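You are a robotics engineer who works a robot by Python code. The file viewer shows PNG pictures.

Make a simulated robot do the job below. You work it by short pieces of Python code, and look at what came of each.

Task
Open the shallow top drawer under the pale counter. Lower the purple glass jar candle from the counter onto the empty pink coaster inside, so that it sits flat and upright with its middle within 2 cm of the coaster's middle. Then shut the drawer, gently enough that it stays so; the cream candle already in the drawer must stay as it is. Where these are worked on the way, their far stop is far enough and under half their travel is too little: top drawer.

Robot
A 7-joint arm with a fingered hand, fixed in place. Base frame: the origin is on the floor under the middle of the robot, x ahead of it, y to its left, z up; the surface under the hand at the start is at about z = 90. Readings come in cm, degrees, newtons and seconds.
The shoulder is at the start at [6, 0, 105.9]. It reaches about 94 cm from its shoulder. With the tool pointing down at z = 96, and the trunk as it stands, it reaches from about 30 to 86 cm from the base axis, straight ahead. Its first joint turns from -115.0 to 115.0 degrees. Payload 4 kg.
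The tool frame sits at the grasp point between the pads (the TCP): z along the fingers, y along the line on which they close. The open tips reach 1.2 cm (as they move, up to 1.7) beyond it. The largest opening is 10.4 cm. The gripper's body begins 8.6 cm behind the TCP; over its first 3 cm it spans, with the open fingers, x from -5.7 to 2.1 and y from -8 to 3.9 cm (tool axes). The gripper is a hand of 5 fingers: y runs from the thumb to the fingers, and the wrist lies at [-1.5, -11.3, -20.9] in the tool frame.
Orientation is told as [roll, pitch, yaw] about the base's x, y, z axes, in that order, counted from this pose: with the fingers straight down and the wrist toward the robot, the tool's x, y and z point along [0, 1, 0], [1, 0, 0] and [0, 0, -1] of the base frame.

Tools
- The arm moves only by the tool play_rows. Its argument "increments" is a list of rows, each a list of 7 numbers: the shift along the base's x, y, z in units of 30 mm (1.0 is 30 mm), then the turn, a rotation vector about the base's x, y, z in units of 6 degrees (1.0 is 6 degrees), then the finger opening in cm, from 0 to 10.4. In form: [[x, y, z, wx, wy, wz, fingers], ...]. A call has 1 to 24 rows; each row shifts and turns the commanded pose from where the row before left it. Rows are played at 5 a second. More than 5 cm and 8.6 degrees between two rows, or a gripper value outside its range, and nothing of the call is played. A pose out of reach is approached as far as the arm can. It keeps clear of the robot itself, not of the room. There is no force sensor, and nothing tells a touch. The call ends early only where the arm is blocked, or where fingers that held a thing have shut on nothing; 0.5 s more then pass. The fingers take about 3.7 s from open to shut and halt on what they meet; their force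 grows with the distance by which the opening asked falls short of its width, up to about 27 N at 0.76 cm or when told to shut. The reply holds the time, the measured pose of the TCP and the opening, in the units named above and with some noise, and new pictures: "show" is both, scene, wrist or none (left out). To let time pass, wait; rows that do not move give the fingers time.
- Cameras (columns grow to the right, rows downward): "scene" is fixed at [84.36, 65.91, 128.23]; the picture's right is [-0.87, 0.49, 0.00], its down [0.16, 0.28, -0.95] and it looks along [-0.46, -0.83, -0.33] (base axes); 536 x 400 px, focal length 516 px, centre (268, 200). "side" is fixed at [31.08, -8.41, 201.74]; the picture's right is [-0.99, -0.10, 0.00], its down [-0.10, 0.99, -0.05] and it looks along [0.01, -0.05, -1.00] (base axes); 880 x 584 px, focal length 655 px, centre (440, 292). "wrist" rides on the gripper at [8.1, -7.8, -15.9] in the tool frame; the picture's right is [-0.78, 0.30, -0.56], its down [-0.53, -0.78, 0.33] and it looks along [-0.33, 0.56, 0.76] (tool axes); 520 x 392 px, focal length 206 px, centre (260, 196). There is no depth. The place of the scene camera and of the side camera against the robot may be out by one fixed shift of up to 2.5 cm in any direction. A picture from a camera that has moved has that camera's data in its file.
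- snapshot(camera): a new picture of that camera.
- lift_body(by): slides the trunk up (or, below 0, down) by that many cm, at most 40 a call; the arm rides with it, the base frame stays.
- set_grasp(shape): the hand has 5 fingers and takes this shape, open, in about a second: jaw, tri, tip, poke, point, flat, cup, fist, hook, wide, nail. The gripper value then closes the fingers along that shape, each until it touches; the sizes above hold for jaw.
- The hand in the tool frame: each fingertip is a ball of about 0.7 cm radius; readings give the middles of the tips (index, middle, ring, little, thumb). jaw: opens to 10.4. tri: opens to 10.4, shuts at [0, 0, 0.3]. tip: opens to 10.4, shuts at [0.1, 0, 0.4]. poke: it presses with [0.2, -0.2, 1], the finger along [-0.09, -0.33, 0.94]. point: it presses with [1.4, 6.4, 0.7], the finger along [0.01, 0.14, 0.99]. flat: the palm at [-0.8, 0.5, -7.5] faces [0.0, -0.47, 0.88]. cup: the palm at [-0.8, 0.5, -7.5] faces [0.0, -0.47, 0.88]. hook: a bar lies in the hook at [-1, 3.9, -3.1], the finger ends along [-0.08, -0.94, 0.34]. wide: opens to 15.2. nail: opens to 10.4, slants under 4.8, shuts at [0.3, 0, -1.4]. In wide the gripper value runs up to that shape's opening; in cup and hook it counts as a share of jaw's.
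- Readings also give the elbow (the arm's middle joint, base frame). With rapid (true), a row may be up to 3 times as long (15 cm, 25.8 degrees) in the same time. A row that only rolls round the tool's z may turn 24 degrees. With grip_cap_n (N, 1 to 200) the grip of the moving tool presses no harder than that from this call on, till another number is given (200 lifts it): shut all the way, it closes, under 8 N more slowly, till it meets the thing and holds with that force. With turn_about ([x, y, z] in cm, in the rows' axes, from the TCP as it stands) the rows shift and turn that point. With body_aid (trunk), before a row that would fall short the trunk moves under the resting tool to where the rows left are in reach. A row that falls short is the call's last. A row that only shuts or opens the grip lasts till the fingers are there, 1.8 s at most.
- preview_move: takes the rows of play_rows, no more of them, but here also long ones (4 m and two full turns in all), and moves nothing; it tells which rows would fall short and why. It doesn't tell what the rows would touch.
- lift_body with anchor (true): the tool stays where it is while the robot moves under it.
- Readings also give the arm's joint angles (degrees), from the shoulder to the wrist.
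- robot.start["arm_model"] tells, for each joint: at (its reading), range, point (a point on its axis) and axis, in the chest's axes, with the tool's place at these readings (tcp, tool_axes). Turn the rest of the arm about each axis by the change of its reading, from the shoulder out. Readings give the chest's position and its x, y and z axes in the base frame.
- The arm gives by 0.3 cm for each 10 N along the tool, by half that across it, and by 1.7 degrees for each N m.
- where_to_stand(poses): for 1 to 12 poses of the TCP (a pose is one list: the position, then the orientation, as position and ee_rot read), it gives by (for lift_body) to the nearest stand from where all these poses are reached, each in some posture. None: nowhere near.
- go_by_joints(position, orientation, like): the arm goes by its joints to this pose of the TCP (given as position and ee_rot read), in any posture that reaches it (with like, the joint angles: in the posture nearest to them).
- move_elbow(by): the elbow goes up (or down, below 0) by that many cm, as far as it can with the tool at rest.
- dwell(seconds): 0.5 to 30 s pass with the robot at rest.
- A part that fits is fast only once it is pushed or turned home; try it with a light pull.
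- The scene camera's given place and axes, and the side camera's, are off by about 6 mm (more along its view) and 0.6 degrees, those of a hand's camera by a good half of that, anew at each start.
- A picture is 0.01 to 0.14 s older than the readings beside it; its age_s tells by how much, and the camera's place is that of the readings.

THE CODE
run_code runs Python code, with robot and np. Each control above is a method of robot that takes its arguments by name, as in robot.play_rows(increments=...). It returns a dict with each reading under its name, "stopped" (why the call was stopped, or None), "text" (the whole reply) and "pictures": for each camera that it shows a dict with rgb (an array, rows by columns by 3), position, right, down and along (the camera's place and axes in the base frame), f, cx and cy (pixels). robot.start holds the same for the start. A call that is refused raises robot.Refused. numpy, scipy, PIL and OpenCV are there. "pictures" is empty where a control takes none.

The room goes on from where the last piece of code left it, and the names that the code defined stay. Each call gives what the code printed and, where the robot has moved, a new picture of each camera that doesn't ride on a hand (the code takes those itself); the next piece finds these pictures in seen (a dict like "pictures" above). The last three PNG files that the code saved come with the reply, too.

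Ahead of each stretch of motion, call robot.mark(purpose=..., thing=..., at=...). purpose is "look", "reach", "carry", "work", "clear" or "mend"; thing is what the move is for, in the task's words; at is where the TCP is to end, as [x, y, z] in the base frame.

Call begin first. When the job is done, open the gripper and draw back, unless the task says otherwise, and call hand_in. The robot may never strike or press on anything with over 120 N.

Request:
begin()

```text
The code runs in /workdir/runs/start0.
t: 0.0
position: [21.83, -34.39, 118.37]
ee_rot: [0.0, 0.0, 0.0]
opening: 10.37
shape: jaw
fingertips: [[0.6, 5.83, 0.3], [-1.07, 5.87, 0.38], [-2.82, 5.96, -0.02], [-4.23, 5.7, -1.92], [-0.04, -5.91, 0.26]]
joint angles: [68.0, 2.1, -15.5, 90.7, 37.5, 83.9, -86.5]
elbow: [6.48, -1.29, 140.71]
trunk travel left (down, up): [-63.9, 35.1]
chest position: [0.1, 0.04, 105.93]
chest axes: [[1.0, 0.0, -0.0002], [0.0, 1.0, 0.0002], [0.0002, -0.0002, 1.0]]
at 0 s; pictures: scene, side
```

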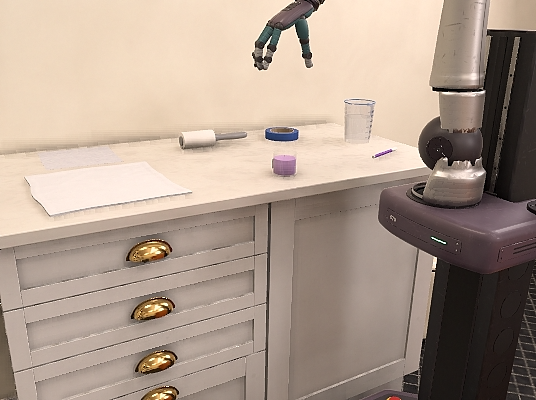

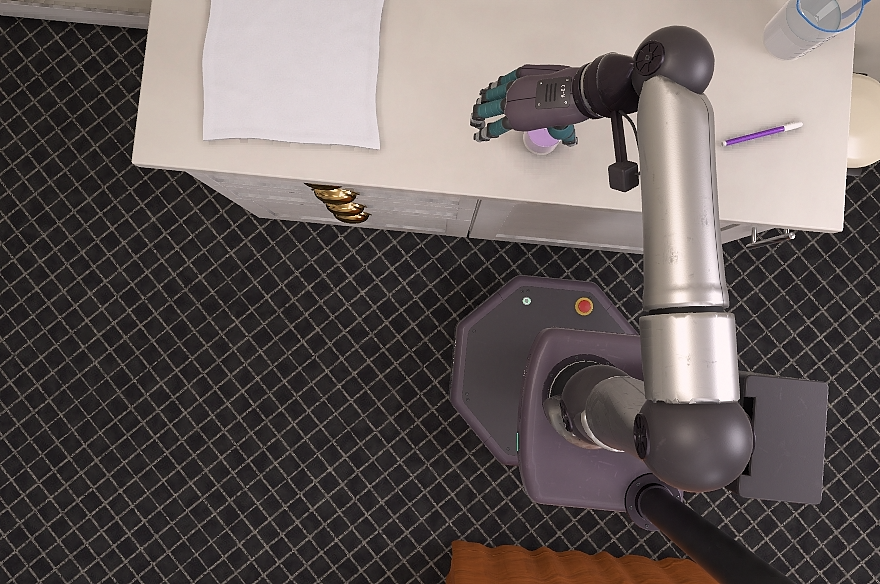

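```python
import json
from PIL import Image
s=robot.start
for k,v in s.items():
    if k!='pictures': print(k,':',v)
for c,p in s['pictures'].items():
    print(c,{k:v for k,v in p.items() if k!='rgb'})
w=robot.snapshot(camera='wrist')
print({k:v for k,v in w['pictures']['wrist'].items() if k!='rgb'})
def save(p,name,box=None,sc=2):
    im=Image.fromarray(p['rgb'])
    if box: im=im.crop(box)
    im=im.resize((int(im.width*sc),int(im.height*sc)),Image.LANCZOS); im.save(name)
save(w['pictures']['wrist'],'w.png')
save(s['pictures']['scene'],'sc.png',None,2.5)
save(s['pictures']['side'],'sd.png',(120,0,680,300),2.5)
```

```text
stopped : None
text : t: 0.0
position: [21.83, -34.39, 118.37]
ee_rot: [0.0, 0.0, 0.0]
opening: 10.37
shape: jaw
fingertips: [[0.6, 5.83, 0.3], [-1.07, 5.87, 0.38], [-2.82, 5.96, -0.02], [-4.23, 5.7, -1.92], [-0.04, -5.91, 0.26]]
joint angles: [68.0, 2.1, -15.5, 90.7, 37.5, 83.9, -86.5]
elbow: [6.48, -1.29, 140.71]
trunk travel left (down, up): [-63.9, 35.1]
chest position: [0.1, 0.04, 105.93]
chest axes: [[1.0, 0.0, -0.0002], [0.0, 1.0, 0.0002], [0.0002, -0.0002, 1.0]]
t : 0.0
position : [21.83, -34.39, 118.37]
ee_rot : [0.0, 0.0, 0.0]
opening : 10.37
shape : jaw
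fingertips : [[0.6, 5.83, 0.3], [-1.07, 5.87, 0.38], [-2.82, 5.96, -0.02], [-4.23, 5.7, -1.92], [-0.04, -5.91, 0.26]]
joint angles : [68.0, 2.1, -15.5, 90.7, 37.5, 83.9, -86.5]
elbow : [6.48, -1.29, 140.71]
trunk travel left (down, up) : [-63.9, 35.1]
chest position : [0.1, 0.04, 105.93]
chest axes : [[1.0, 0.0, -0.0002], [0.0, 1.0, 0.0002], [0.0002, -0.0002, 1.0]]
arm_model : {'at': [68.0, 2.11, -15.55, 90.73, 37.54, 83.92, -86.52], 'range': [[-112.0, 112.0], [-18.0, 155.0], [-147.0, 147.0], [2.0, 152.0], [-164.0, 164.0], [-115.0, 115.0], [-172.0, 172.0]], 'point': [[5.98, 0.02, -9.99], [5.98, 0.02, 0.01], [6.12, -0.33, 10.51], [6.46, -1.17, 34.99], [7.71, -12.28, 34.45], [10.38, -35.91, 33.31], [14.59, -35.91, 27.72]], 'axis': [[0.0002, -0.0002, -1.0], [0.9272, 0.3746, 0.0001], [0.0136, -0.034, 0.9993], [0.9936, 0.1125, -0.0097], [0.1119, -0.9926, -0.048], [0.7971, 0.0609, 0.6008], [0.6019, -0.0002, -0.7985]], 'slides': [False, False, False, False, False, False, False], 'tcp': [21.73, -34.41, 12.39], 'tool_axes': [[0.0, 1.0, -0.0002], [1.0, 0.0, 0.0002], [0.0002, -0.0002, -1.0]]}
scene {'position': array([ 84.36,  65.91, 128.23]), 'right': array([-0.8733,  0.4872,  0.    ]), 'down': array([ 0.159 ,  0.2849, -0.9453]), 'along': array([-0.4606, -0.8255, -0.3262]), 'f': 515.5, 'cx': 268.0, 'cy': 200.0, 'age_s': 0.071}
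wrist {'position': array([ 13.92, -26.36, 134.12]), 'right': array([ 0.2963, -0.7764,  0.5562]), 'down': array([-0.7772, -0.5344, -0.3321]), 'along': array([ 0.5551, -0.3339, -0.7618]), 'f': 206.3, 'cx': 260.0, 'cy': 196.0, 'age_s': 0.085}
side {'position': array([ 31.08,  -8.41, 201.74]), 'right': array([-0.995, -0.1  ,  0.   ]), 'down': array([-0.0999,  0.9935, -0.0547]), 'along': array([ 0.0055, -0.0545, -0.9985]), 'f': 655.1, 'cx': 440.0, 'cy': 292.0, 'age_s': 0.09}
{'position': array([ 13.92, -26.36, 134.12]), 'right': array([ 0.2963, -0.7764,  0.5562]), 'down': array([-0.7772, -0.5344, -0.3321]), 'along': array([ 0.5551, -0.3339, -0.7618]), 'f': 206.3, 'cx': 260.0, 'cy': 196.0, 'age_s': 0.085}
at 0 s; pictures: w.png, sc.png, sd.png
```

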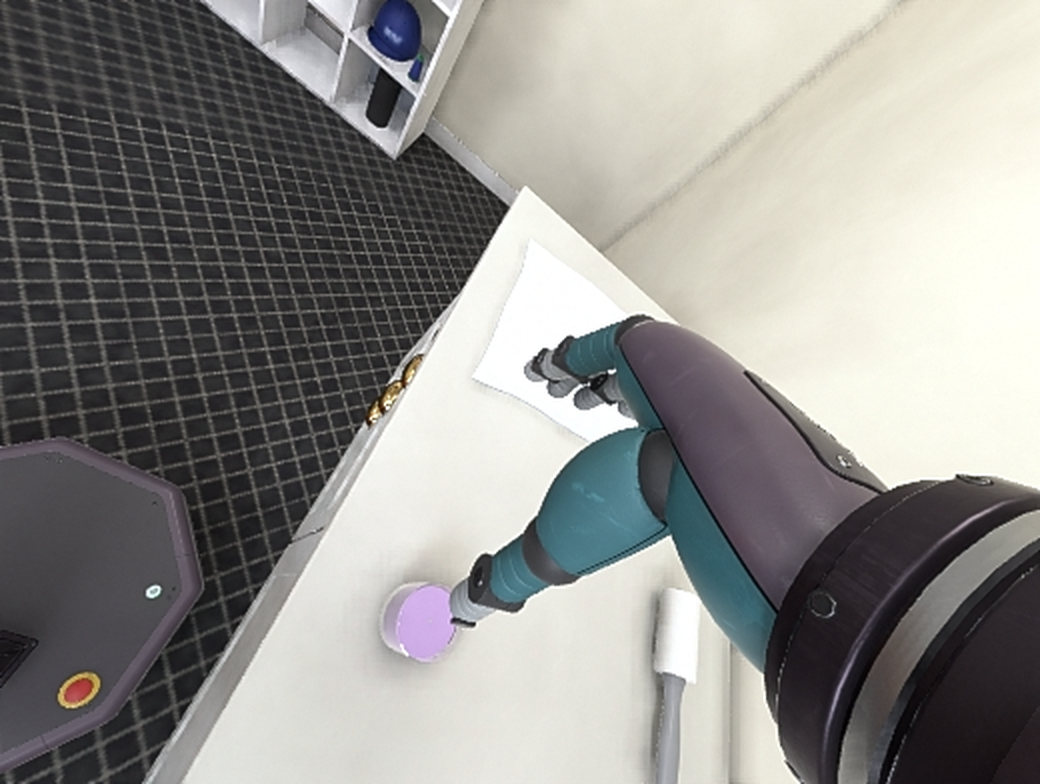

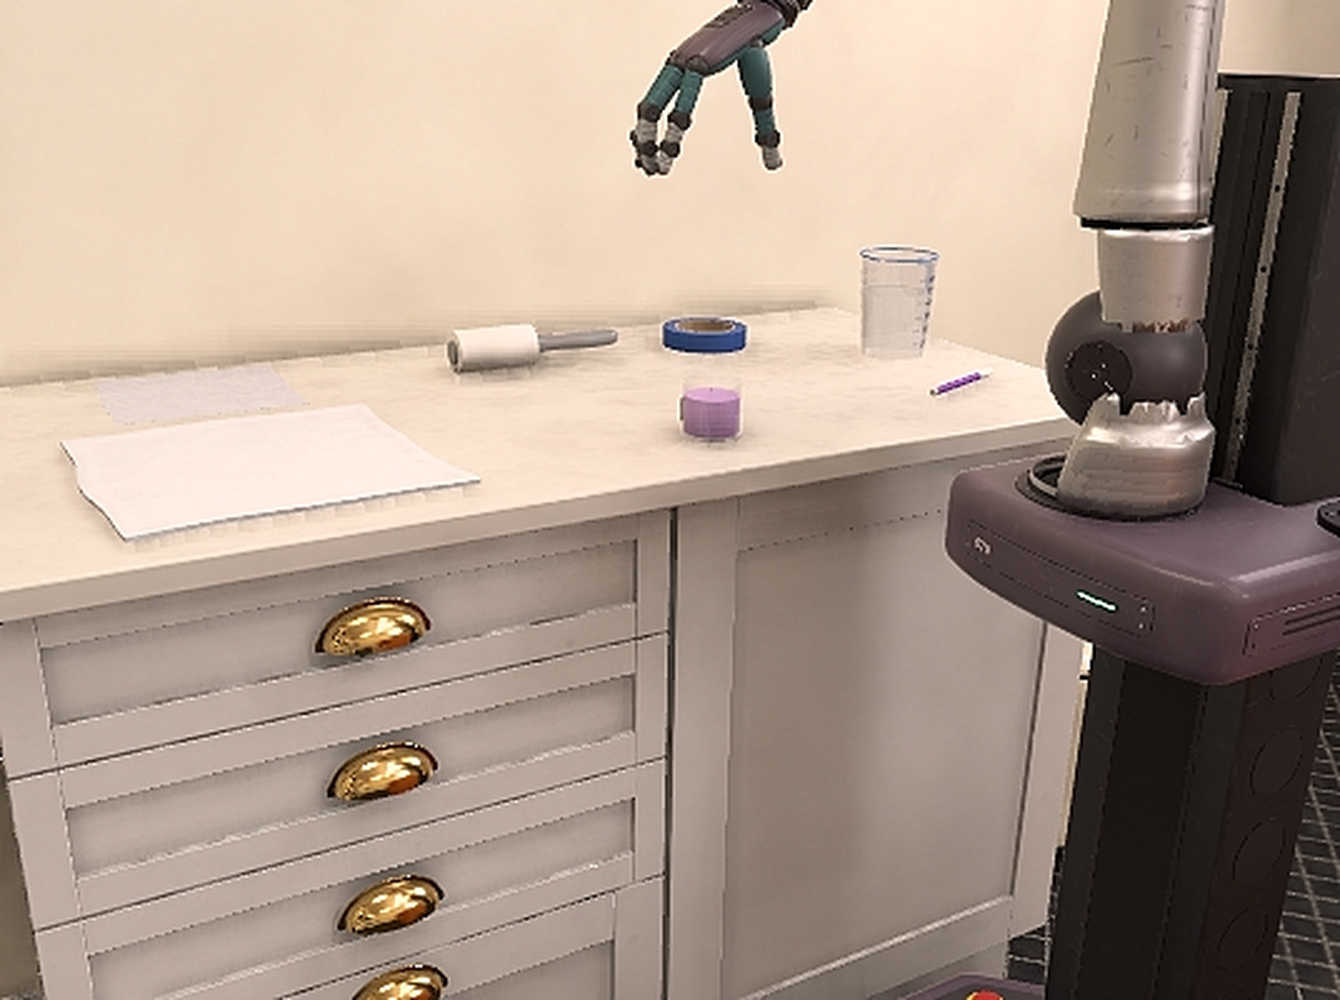

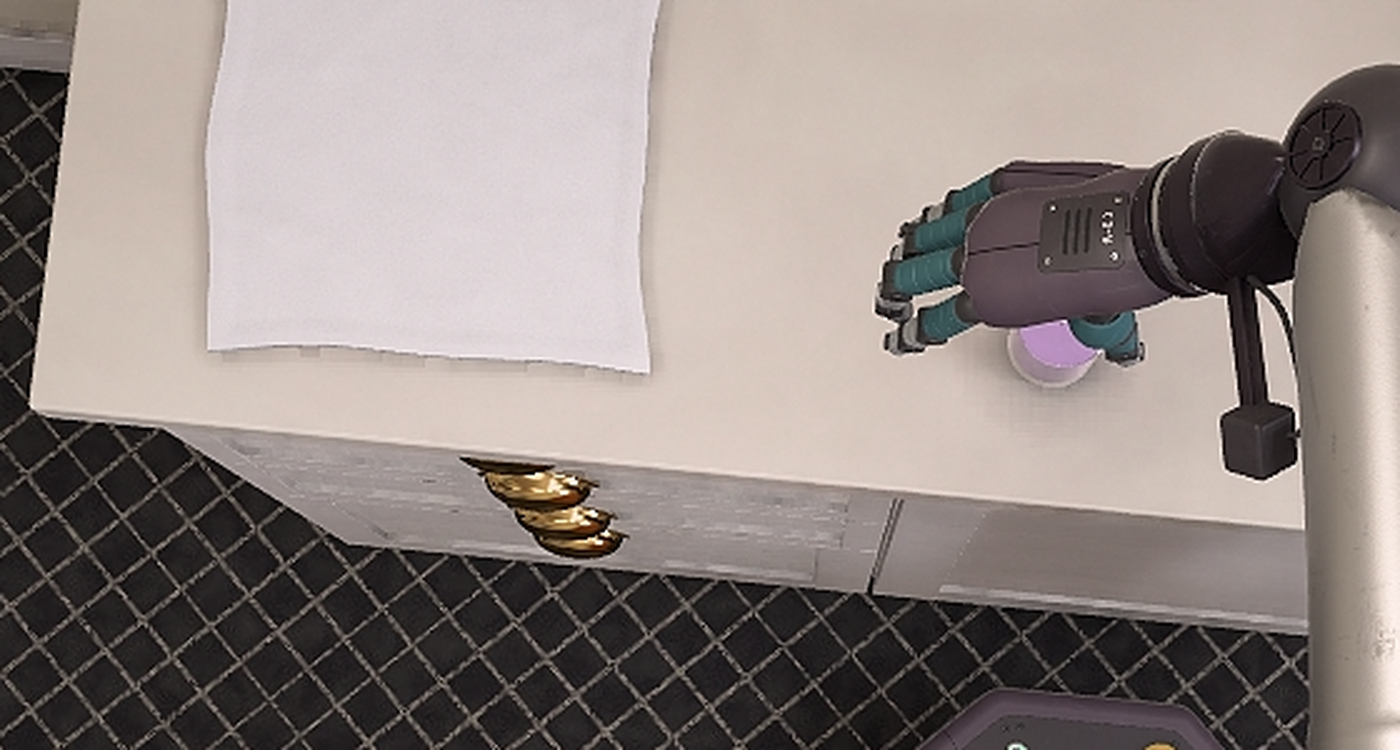

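```python
import cv2
from PIL import ImageDraw
def avg(cam,n=6):
    ps=[robot.snapshot(camera=cam)['pictures'][cam] for _ in range(n)]
    p=dict(ps[0]); p['rgb']=np.mean([q['rgb'].astype(float) for q in ps],0).round().astype(np.uint8)
    for k in ('position','right','down','along'): p[k]=np.mean([q[k] for q in ps],0)
    return p
def zoom(p,name,box,sc,step=10,marks=()):
    im=Image.fromarray(p['rgb']).crop(box)
    im=im.resize((int(im.width*sc),int(im.height*sc)),Image.BICUBIC); d=ImageDraw.Draw(im)
    for x in range((box[0]//step+1)*step,box[2],step):
        X=(x-box[0])*sc; d.line([(X,0),(X,8)],fill=(255,0,0)); d.text((X+2,8),str(x),fill=(255,0,0))
    for y in range((box[1]//step+1)*step,box[3],step):
        Y=(y-box[1])*sc; d.line([(0,Y),(8,Y)],fill=(255,0,0)); d.text((10,Y-4),str(y),fill=(255,0,0))
    for m in marks:
        X=(m[0]-box[0])*sc;Y=(m[1]-box[1])*sc; d.ellipse([X-2,Y-2,X+2,Y+2],fill=(0,255,0))
    im.save(name)
def ray(p,u,v):
    d=p['along']+p['right']*(u-p['cx'])/p['f']+p['down']*(v-p['cy'])/p['f']; return np.array(p['position'],float),d/np.linalg.norm(d)
def hit(p,u,v,ax,val):
    o,d=ray(p,u,v); return o+d*(val-o[ax])/d[ax]
def proj(p,X):
    r=np.array(X,float)-p['position']; z=r@p['along']; return np.array([p['cx']+p['f']*(r@p['right'])/z,p['cy']+p['f']*(r@p['down'])/z])
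def tri(*obs):
    A=np.zeros((3,3));b=np.zeros(3);rs=[]
    for p,u,v in obs:
        o,d=ray(p,u,v);M=np.eye(3)-np.outer(d,d);A+=M;b+=M@o;rs.append((o,M))
    X=np.linalg.solve(A,b); return X.round(2),[round(float(np.linalg.norm(M@(X-o))),2) for o,M in rs]
S0=avg('scene');D0=avg('side');W0=avg('wrist')
zoom(S0,'a.png',(100,215,200,335),10)
zoom(S0,'b.png',(240,0,340,190),6)
zoom(D0,'c.png',(290,160,390,235),12)
```

```text
at 0 s; pictures: a.png, b.png, c.png
```

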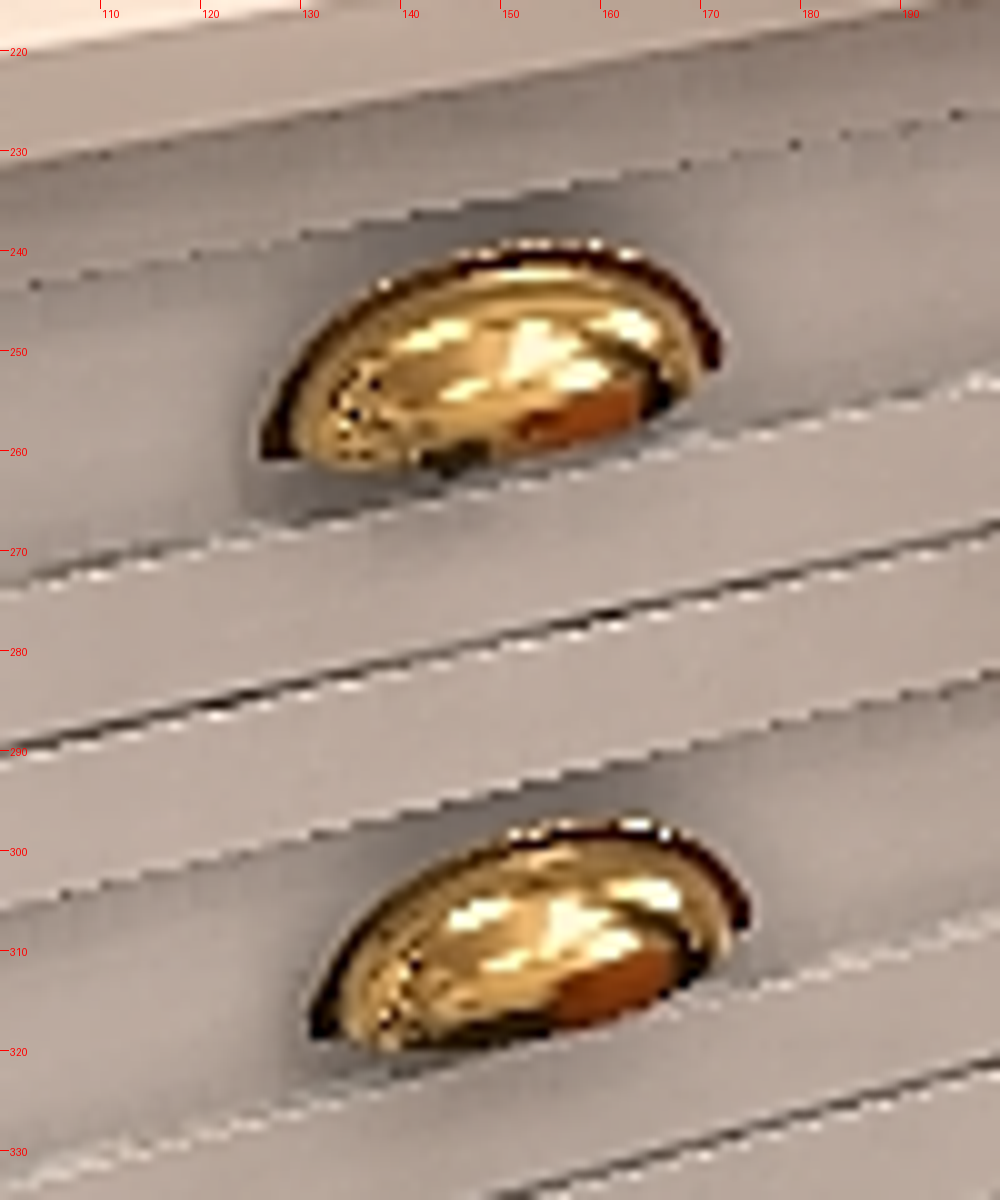

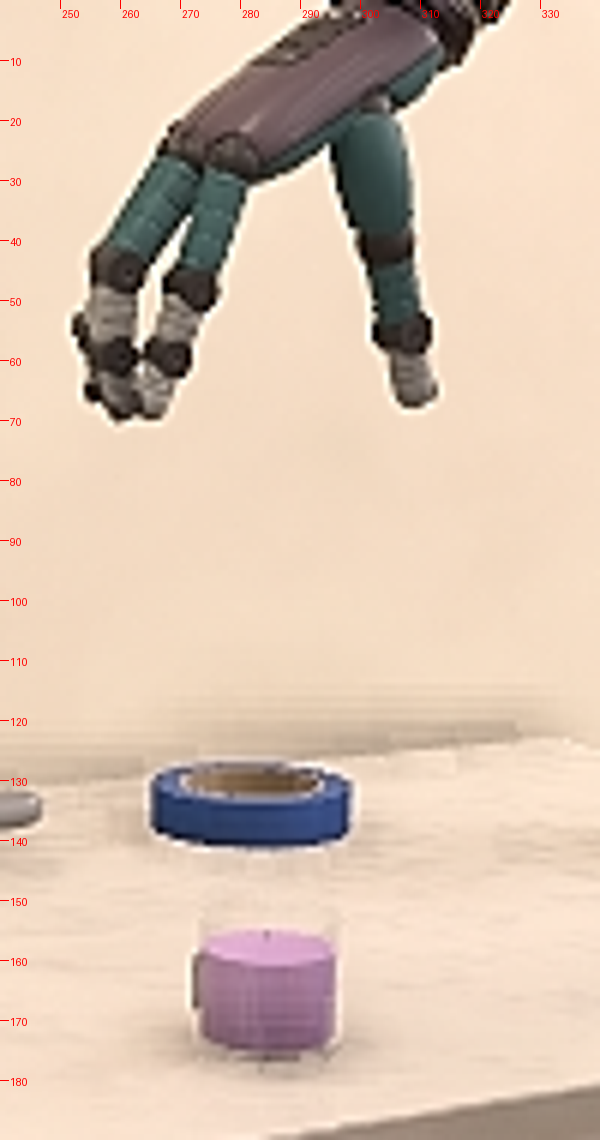

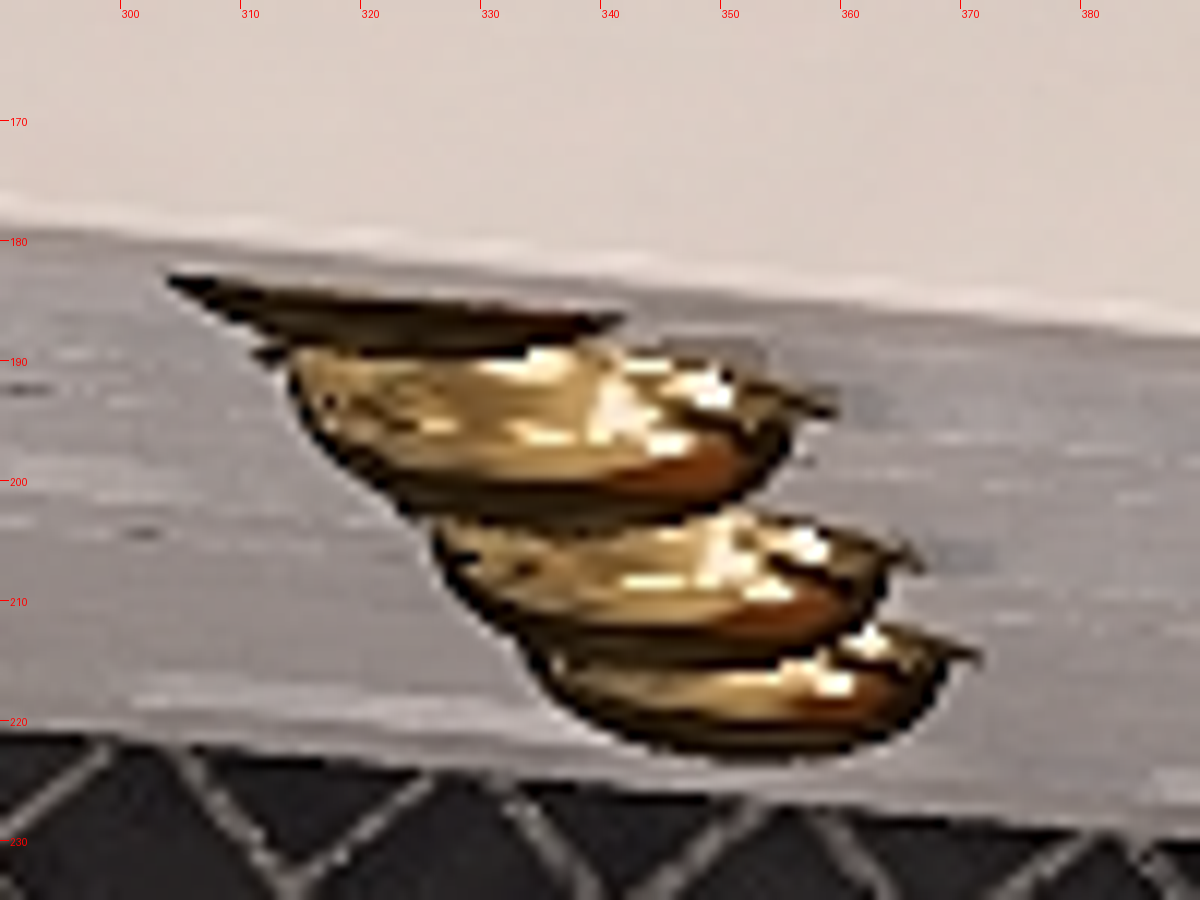

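```python
from scipy.spatial.transform import Rotation as Rot
R0=np.array([[0,1,0],[1,0,0],[0,0,-1.]]).T
def Rof(e): return Rot.from_euler('xyz',e,degrees=True).as_matrix()@R0
def eof(R): return Rot.from_matrix(R@R0.T).as_euler('xyz',degrees=True)
def tips(r): return np.array(r['position'])+np.array(r['fingertips'])@Rof(r['ee_rot']).T
T=tips(s);print(T)
for P in (S0,D0,W0): print([proj(P,t).round(1) for t in T])
zoom(D0,'a.png',(460,60,600,170),9,marks=[proj(D0,t) for t in T])
zoom(W0,'b.png',(130,80,330,345),5,marks=[proj(W0,t) for t in T])
zoom(S0,'c.png',(0,140,300,330),5)
```

```text
[[ 27.66 -33.79 118.07]
 [ 27.7  -35.46 117.99]
 [ 27.79 -37.21 118.39]
 [ 27.53 -38.62 120.29]
 [ 15.92 -34.43 118.11]]
[array([272.3,  71.7]), array([268.4,  71.4]), array([264.2,  69. ]), array([262.2,  59.7]), array([315.7,  69. ])]
[array([485.8, 135.4]), array([486.7, 122.9]), array([487.6, 108.7]), array([491.8,  93. ]), array([576.6, 139.4])]
[array([268.4, 183.3]), array([279.5, 191.6]), array([293.5, 198.1]), array([314.5, 201.3]), array([233.6, 300.1])]
at 0 s; pictures: a.png, b.png, c.png
```

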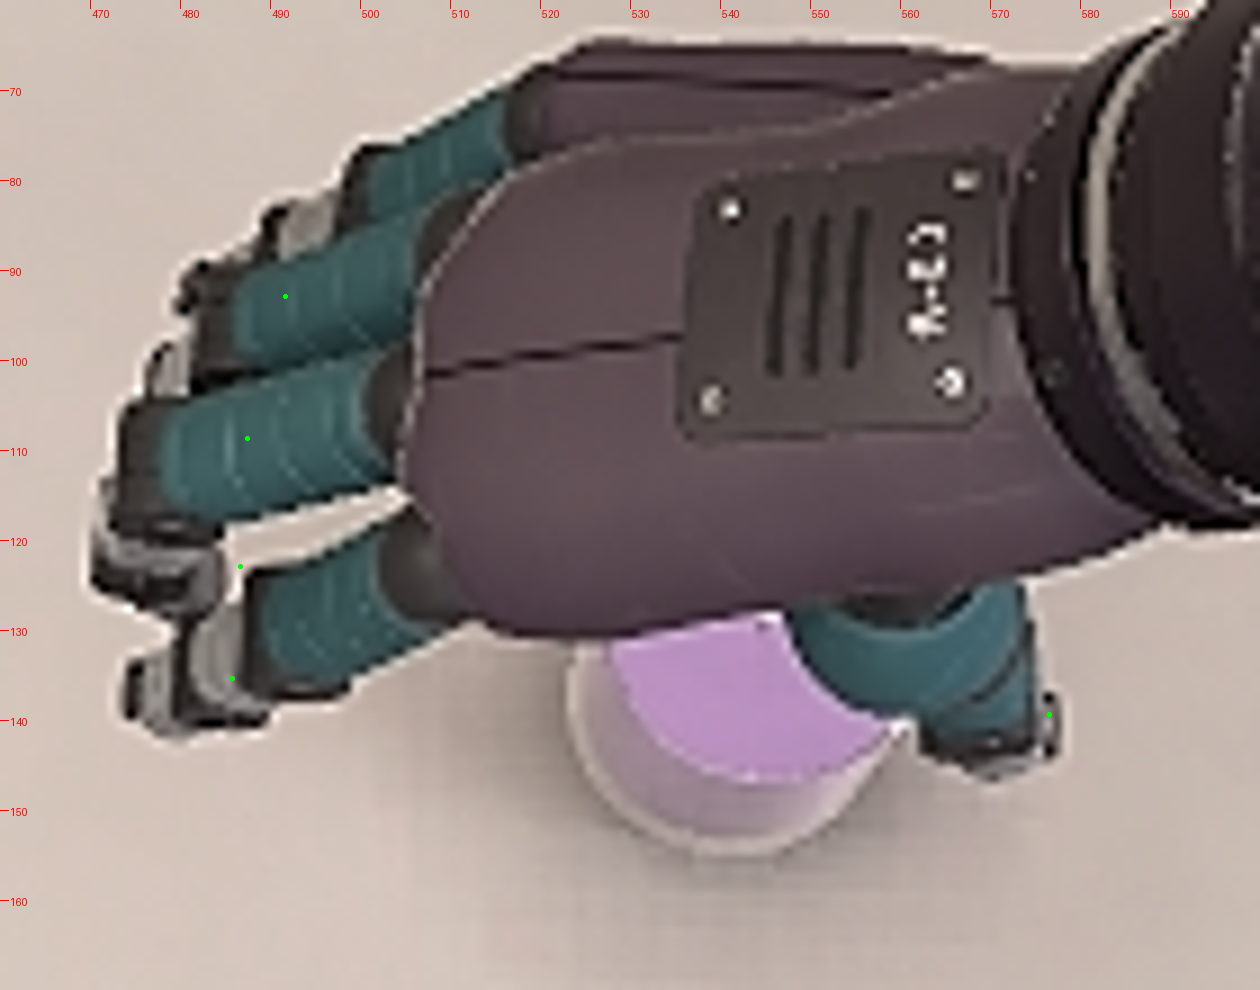

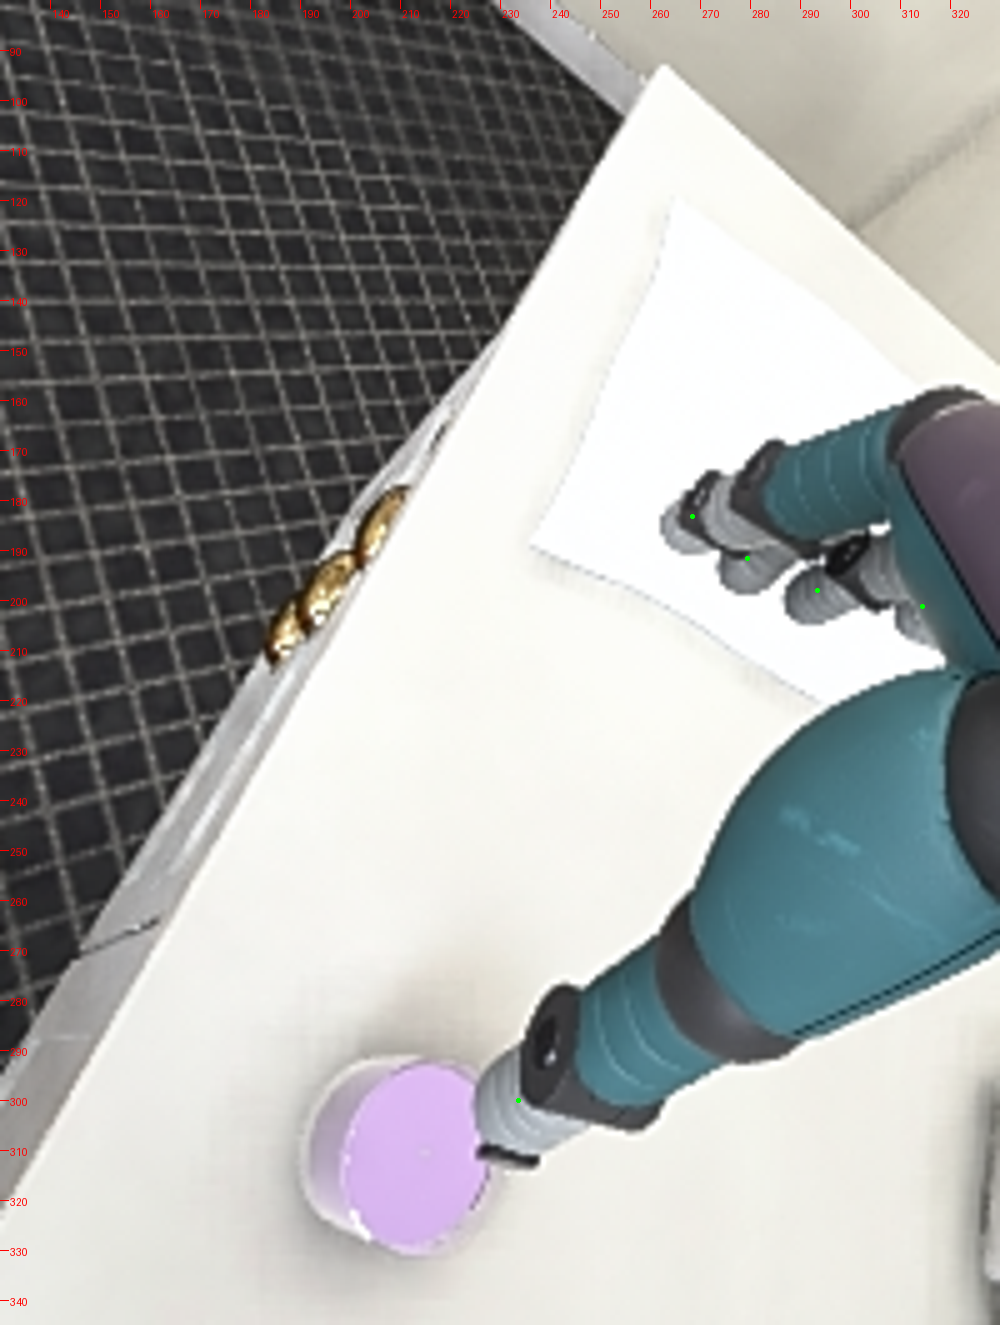

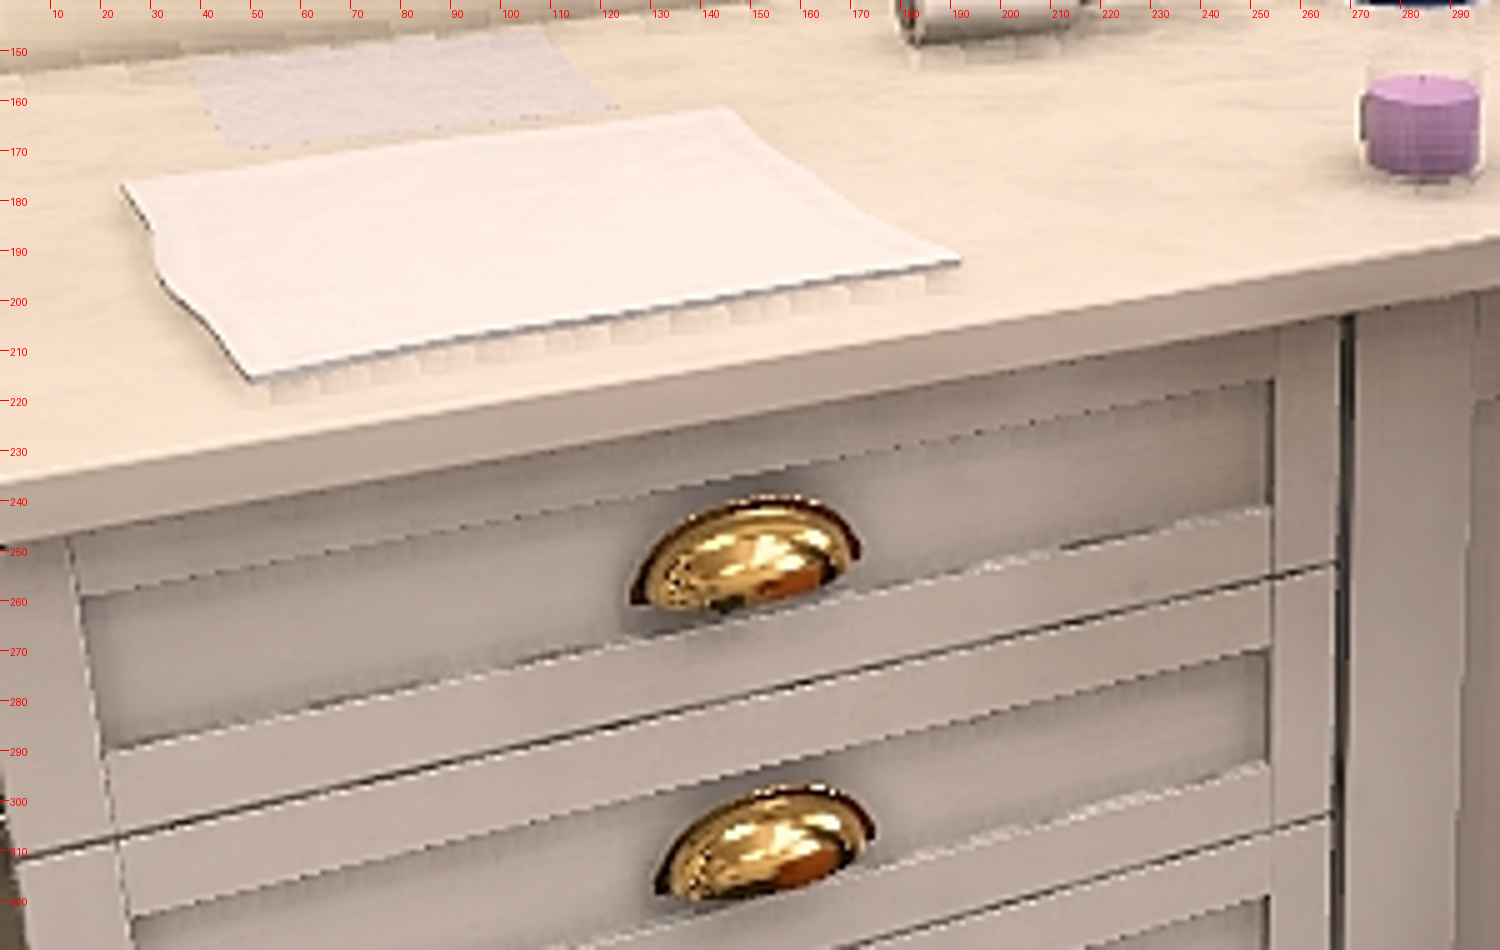

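```python
from scipy.optimize import least_squares
def corr(p,dp,dr,local=False):
    q=dict(p); A=np.array([p['right'],p['down'],p['along']]).T
    if local: dp=A@dp; dr=A@dr
    Rm=Rot.from_rotvec(np.radians(dr)).as_matrix()
    q['position']=p['position']+dp
    for k in ('right','down','along'): q[k]=Rm@p[k]
    return q
CAL=np.zeros(21)
def C(p,kind,c=None):
    c=CAL if c is None else c
    if kind=='s': return corr(p,c[0:3]+c[3:6],c[6:9])
    if kind=='d': return corr(p,c[0:3]+c[9:12],c[12:15])
    return corr(p,c[15:18],c[18:21],True)
known=[(S0,'s',T[0],(265.5,66)),(S0,'s',T[4],(308.8,63.5)),(D0,'d',T[0],(479.5,137)),(D0,'d',T[4],(570.5,141)),
(W0,'w',T[0],(267.5,185.3)),(W0,'w',T[1],(279.3,193.3)),(W0,'w',T[2],(292.3,199.6)),(W0,'w',T[4],(232.5,302))]
free={'cl1':[(S0,'s',(192,191.5)),(D0,'d',(379.8,149.3)),(W0,'w',(236,189))],
'cl2':[(S0,'s',(50,215.5)),(D0,'d',(203.3,140.3)),(W0,'w',(264.8,119.3))],
'cc':[(D0,'d',(132,163.5)),(W0,'w',(263,92.7))],
'wick':[(S0,'s',(284.5,156)),(D0,'d',(544.7,129.5)),(W0,'w',(215,310.3))],
'h2r':[(S0,'s',(175,307.5)),(D0,'d',(359.5,194.3))],
'h2l':[(S0,'s',(131,318.7)),(D0,'d',(311,189.6))],
'pen':[(S0,'s',(372.5,157.3)),(D0,'d',(723.5,143.3))]}
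def BA():
    global CAL
    names=list(free)
    X0=[tri(*[(p,*uv) for p,k,uv in free[n]])[0] for n in names]
    sig=np.array([1.4]*3+[.45]*3+[.4]*3+[.45]*3+[.4]*3+[.25]*3+[.25]*3)
    def res(v):
        c=v[:21];r=list(c/sig)
        for p,k,X,uv in known: r+=list((proj(C(p,k,c),X)-uv)/0.8)
        for i,n in enumerate(names):
            for p,k,uv in free[n]: r+=list((proj(C(p,k,c),v[21+3*i:24+3*i])-uv)/0.6)
        return np.array(r)
    o=least_squares(res,np.r_[CAL,np.ravel(X0)]);CAL=o.x[:21]
    sd=np.sqrt(np.diag(np.linalg.inv(o.jac.T@o.jac)))
    print('cal',CAL.round(2),'cost',o.cost,'max',abs(o.fun).max())
    for i,n in enumerate(names): print(n,o.x[21+3*i:24+3*i].round(2),sd[21+3*i:24+3*i].round(2))
    return o
o=BA()
Sc=C(S0,'s');Dc=C(D0,'d');Wc=C(W0,'w')
print('counter edge',hit(Dc,132,163.5,2,90),hit(Dc,340,182,2,90),hit(Dc,843,231,2,90))
```

```text
cal [-0.93  0.1  -0.89 -0.06  0.08 -0.14  0.39  0.44 -0.29 -0.04 -0.07  0.05
 -0.39 -0.11 -0.03  0.07 -0.11 -0.07  0.21  0.04  0.02] cost 4.992902135123481 max 1.0951926985231553
cl1 [ 43.59 -38.44  90.58] [0.17 0.17 0.26]
cl2 [ 73.81 -36.98  90.69] [0.31 0.23 0.3 ]
cc [ 85.71 -31.93  90.11] [0.48 0.26 0.51]
wick [ 16.36 -43.39  94.58] [0.11 0.17 0.27]
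h2r [ 50.07 -35.64  64.05] [0.24 0.3  0.48]
h2l [ 60.35 -35.6   64.17] [0.28 0.31 0.49]
pen [-15.   -45.51  90.04] [0.34 0.29 0.39]
counter edge [ 85.76845922 -31.93255002  90.        ] [ 49.85596208 -32.27765274  90.        ] [-36.40259026 -32.37458457  90.        ]
at 0 s; pictures: none, as the robot has not moved
```

```python
for n,uv in dict(l=(126,260.8),r=(172.2,251.8),top=(150,239.3),panBL=(21,289.5),panBR=(253,240.5),panTL=(16.5,259.3),panTR=(254,215.5)).items(): print(n,hit(Sc,*uv,1,-35.6).round(2),hit(Sc,*uv,1,-35.0).round(2))
for n,uv in dict(BL=(3.5,312),BR=(267,252.5),BR2=(266.3,302.5),under=(268,203),under2=(10,247.5)).items(): print(n,hit(Sc,*uv,1,-35.0).round(2),hit(Sc,*uv,1,-32.2).round(2))
print('h2 front',hit(Dc,335,204.3,2,64.1),hit(Dc,314,190,2,64.1),hit(Dc,356,194.5,2,64.1))
print('h1 front',hit(Dc,325,189.8,2,77))
print('bottom edge',hit(Dc,258,217,2,10),hit(Dc,469,238,2,10))
print('candle', hit(Sc,271.8,168,1,-43.4),hit(Sc,297,168,1,-43.4),hit(Sc,284.5,151,1,-43.4),hit(Sc,284.5,158,1,-43.4),hit(Sc,284.5,174,1,-43.4))
print(hit(Dc,523,136,2,90.3),hit(Dc,541,155,2,90.3),hit(Dc,543,147,2,94.2))
im=S0['rgb'][135:190,260:310].astype(float); im=np.clip((im-im[5:12,2:8].mean((0,1)))*6+128,0,255).astype(np.uint8)
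q=dict(S0);q['rgb']=S0['rgb'].copy();q['rgb'][135:190,260:310]=im
zoom(q,'a.png',(260,135,310,190),16,5)
zoom(D0,'b.png',(160,150,500,260),4,20)
```

```text
l [ 60.29 -35.6   78.4 ] [ 60.43 -35.    78.69]
r [ 49.98 -35.6   78.25] [ 50.17 -35.    78.54]
top [ 54.78 -35.6   82.27] [ 54.95 -35.    82.54]
panBL [ 81.01 -35.6   76.95] [ 81.02 -35.    77.25]
panBR [ 29.57 -35.6   76.78] [ 29.89 -35.    77.08]
panTL [ 80.92 -35.6   83.46] [ 80.93 -35.    83.72]
panTR [ 29.3  -35.6   83.23] [ 29.62 -35.    83.49]
BL [ 84.66 -35.    73.29] [ 84.62 -32.2   74.78]
BR [ 25.97 -35.    73.04] [ 27.56 -32.2   74.54]
BR2 [ 26.02 -35.    58.98] [ 27.61 -32.2   60.87]
under [ 25.83 -35.    86.01] [ 27.42 -32.2   87.15]
under2 [ 81.69 -35.    86.35] [ 81.74 -32.2   87.48]
h2 front [ 55.00028584 -33.01915264  64.1       ] [ 59.75027557 -35.61336921  64.1       ] [ 50.81474149 -35.53769214  64.1       ]
h1 front [ 54.86380814 -33.29232506  77.        ]
bottom edge [ 86.97463677 -36.7657862   10.        ] [ 24.61873096 -36.73452515  10.        ]
candle [ 20.04542464 -43.4         91.86191618] [ 12.42554193 -43.4         90.88159579] [ 16.36879868 -43.4         95.88193582] [ 16.32464871 -43.4         94.03876726] [ 16.22213864 -43.4         89.75918706]
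[ 19.40961368 -43.27484745  90.3       ] [ 16.03766154 -40.28401754  90.3       ] [ 16.32548058 -40.52948075  94.2       ]
at 0 s; pictures: a.png, b.png
```

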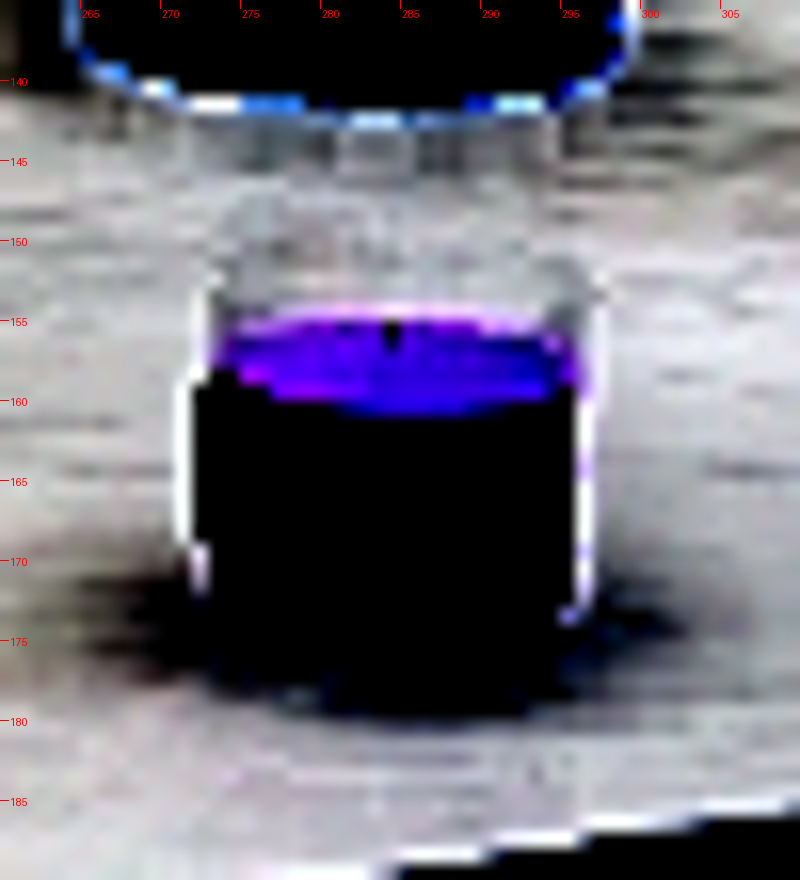

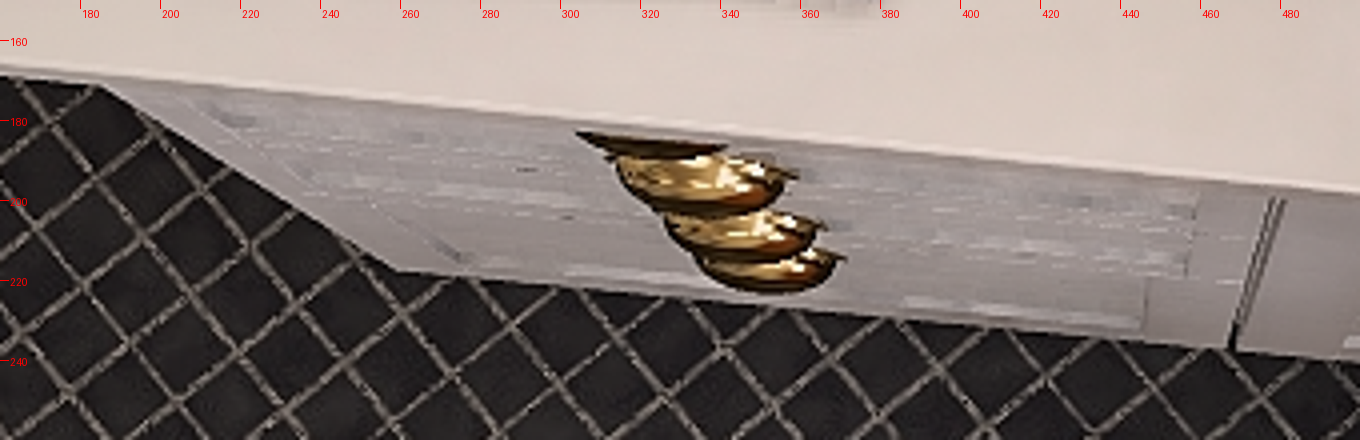

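```python
AM=s['arm_model']
def FK(q,chest=np.array([0.1,0.04,105.93])):
    R=np.eye(3);t=np.zeros(3);pts=[]
    for i in range(7):
        p=np.array(AM['point'][i]);a=np.array(AM['axis'][i]);a=a/np.linalg.norm(a)
        pts.append(R@p+t+chest)
        Ri=Rot.from_rotvec(a*np.radians(q[i]-AM['at'][i])).as_matrix()
        t=R@(p-Ri@p)+t;R=R@Ri
    return R@np.array(AM['tcp'])+t+chest,R@np.array(AM['tool_axes']).T,np.array(pts)
lo,hi=np.array(AM['range']).T
def IK(p,R,q0,chest=np.array([0.1,0.04,105.93])):
    def f(q):
        a,B,_=FK(q,chest);return np.r_[a-p,np.degrees(Rot.from_matrix(B@R.T).as_rotvec())*.5,(q-q0)*0.01]
    o=least_squares(f,np.clip(q0,lo+.01,hi-.01),bounds=(lo,hi));return o.x,np.linalg.norm(o.fun[:6])
Rh=np.array([[-1,0,0],[0,0,-1],[0,-1,0.]]).T
print(eof(Rh))
def rows_from(P,Rs,G):
    out=[]
    for i in range(1,len(P)):
        out.append([*((P[i]-P[i-1])/3),*(np.degrees(Rot.from_matrix(Rs[i]@Rs[i-1].T).as_rotvec())/6),G[i]])
    return [[float(x) for x in r] for r in out]
def bez(ctrl,u):
    c=[np.array(x,float) for x in ctrl]
    while len(c)>1: c=[(1-u)*a+u*b for a,b in zip(c,c[1:])]
    return c[0]
def slerp(A,B,u): return Rot.from_rotvec(Rot.from_matrix(B@A.T).as_rotvec()*u).as_matrix()@A
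def ease(n,k=0.6):
    u=np.linspace(0,1,n+1);return (1-k)*u+k*(3*u**2-2*u**3)
def sim(P,Rs,r,every=2):
    q=np.array(r['joint angles']);ch=np.array(r['chest position'])
    for i,(p,R) in enumerate(zip(P,Rs)):
        q,e=IK(p,R,q,ch)
        if i%every==0 or i==len(P)-1: pts=FK(q,ch)[2];print(i,np.round(p,1),q.round(0),round(e,2),'el',pts[3].round(0),'wr',pts[5].round(0))
    return q
U=ease(20)
P=[bez([s['position'],[42,-22,118],[54,-18,100],[54,-25,82]],u) for u in U];Rs=[slerp(R0,Rh,u) for u in U]
print(robot.preview_move(increments=rows_from(P,Rs,[10.4]*21)+[[0,-3.5,0,0,0,0,10.4],[0,13,0,0,0,0,10.4]])['text'])
P2=P+[np.array([54,y,82.]) for y in (-30,-35,-30,-25,-20,-15,-10,-5,0,5)];sim(P2,Rs+[Rh]*10,s)
```

```text
solution.py:74: UserWarning: Gimbal lock detected. Setting third angle to zero since it is not possible to uniquely determine all angles.
[-90.  90.   0.]
every row is in reach
fingertips at the last pose, as now bent (base frame): [[53.3, 3.2, 76.1], [55.0, 3.1, 76.0], [56.7, 3.5, 76.0], [58.2, 5.4, 76.2], [53.9, 3.3, 87.8]]
0 [ 21.8 -34.4 118.4] [ 68.   2. -16.  91.  38.  84. -86.] 0.0 el [  7.  -1. 141.] wr [ 10. -36. 139.]
2 [ 25.2 -32.4 118.1] [ 63.  -1. -11.  93.  32.  79. -83.] 0.0 el [  6.   1. 141.] wr [ 15. -33. 140.]
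4 [ 29.9 -29.6 117.2] [ 57.  -3.  -3.  94.  23.  72. -77.] 0.0 el [  5.   1. 141.] wr [ 22. -29. 140.]
6 [ 35.3 -26.7 115.1] [ 50.  -1.   5.  95.  10.  66. -69.] 0.0 el [  6.   1. 141.] wr [ 31. -24. 138.]
8 [ 40.7 -24.2 111.6] [ 40.   5.  12.  95.  -6.  62. -60.] 0.0 el [  8.  -2. 141.] wr [ 39. -18. 135.]
10 [ 45.5 -22.4 106.8] [ 30.  15.  14.  94. -23.  60. -51.] 0.0 el [ 14.  -4. 140.] wr [ 46. -13. 129.]
12 [ 49.2 -21.6 101.1] [ 21.  26.  12.  92. -38.  60. -46.] 0.0 el [ 20.  -5. 137.] wr [ 51.  -9. 121.]
14 [ 51.8 -21.8  95.2] [ 14.  37.   9.  90. -49.  59. -43.] 0.0 el [ 27.  -5. 134.] wr [ 55.  -6. 113.]
16 [ 53.3 -22.7  89.6] [  9.  47.   6.  89. -59.  58. -42.] 0.0 el [ 31.  -4. 130.] wr [ 56.  -4. 105.]
18 [ 53.9 -23.9  85.1] [  6.  55.   2.  87. -66.  58. -41.] 0.0 el [ 35.  -3. 126.] wr [56. -4. 98.]
20 [ 54. -25.  82.] [  5.  61.  -0.  86. -71.  57. -40.] 0.0 el [ 37.  -2. 123.] wr [56. -4. 93.]
22 [ 54. -35.  82.] [ 13.  63.  -4.  82. -74.  50. -46.] 0.0 el [ 36.  -7. 122.] wr [ 56. -14.  93.]
24 [ 54. -25.  82.] [  5.  61.  -0.  86. -71.  57. -40.] 0.0 el [ 37.  -2. 123.] wr [56. -4. 93.]
26 [ 54. -15.  82.] [ -4.  61.   4.  86. -66.  65. -36.] 0.0 el [ 37.   2. 123.] wr [56.  6. 93.]
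28 [54. -5. 82.] [-12.  64.   8.  81. -61.  74. -34.] 0.0 el [ 37.   7. 121.] wr [55. 16. 93.]
30 [54.  5. 82.] [-21.  68.  12.  70. -56.  83. -33.] 0.0 el [ 36.  12. 119.] wr [55. 26. 93.]
at 0 s; pictures: scene, side
```

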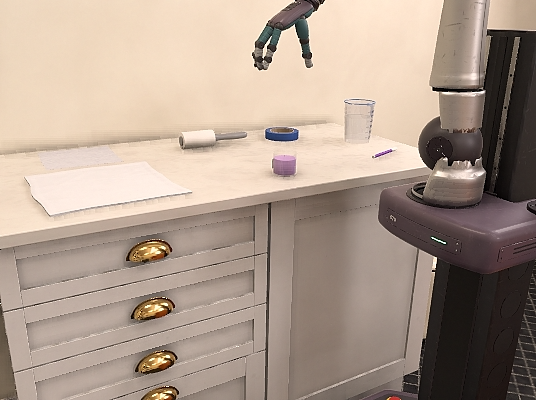

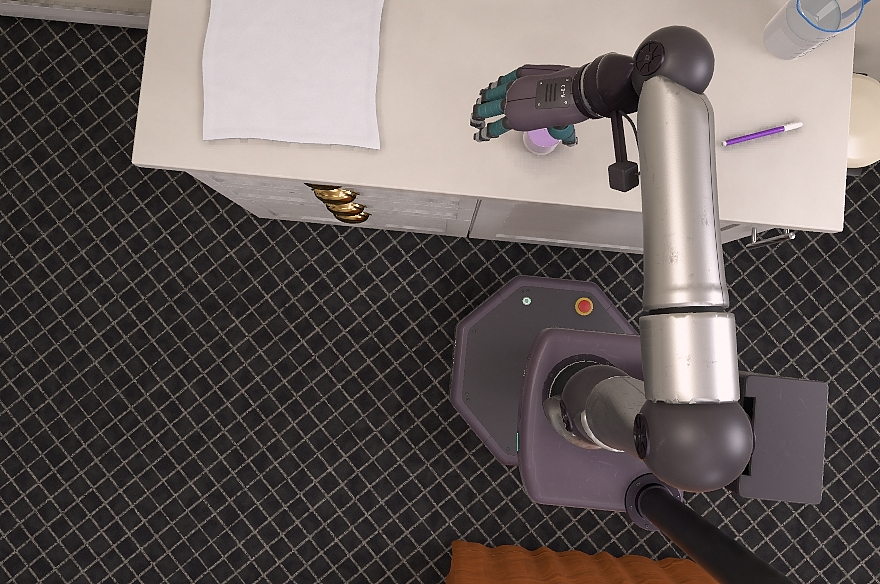

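```python
robot.mark(purpose='reach',thing='top drawer',at=[54,-28,80])
r=robot.set_grasp(shape='hook');print(r['text'])
S1=avg('scene');D1=avg('side');W1=avg('wrist');r1=r
T1=tips(r)
zoom(S1,'a.png',(245,0,335,80),12,marks=[proj(C(S1,'s'),t) for t in T1])
zoom(D1,'b.png',(460,50,610,190),7,marks=[proj(C(D1,'d'),t) for t in T1])
zoom(W1,'c.png',(130,100,400,345),4,marks=[proj(C(W1,'w'),t) for t in T1])
```

```text
t: 1.6
position: [21.82, -34.39, 118.36]
ee_rot: [0.0, 0.0, 0.0]
opening: 4.0
shape: hook
fingertips: [[0.84, 3.4, -1.57], [-1.03, 3.83, -0.85], [-2.8, 3.47, -1.31], [-4.69, 2.57, -2.79], [4.91, 4.86, -4.21]]
joint angles: [68.0, 2.1, -15.5, 90.7, 37.5, 83.9, -86.5]
elbow: [6.48, -1.29, 140.71]
trunk travel left (down, up): [-63.9, 35.1]
chest position: [0.1, 0.04, 105.93]
chest axes: [[1.0, 0.0, -0.0002], [0.0, 1.0, 0.0002], [0.0002, -0.0002, 1.0]]
at 2 s; pictures: scene, side, a.png, b.png, c.png
```

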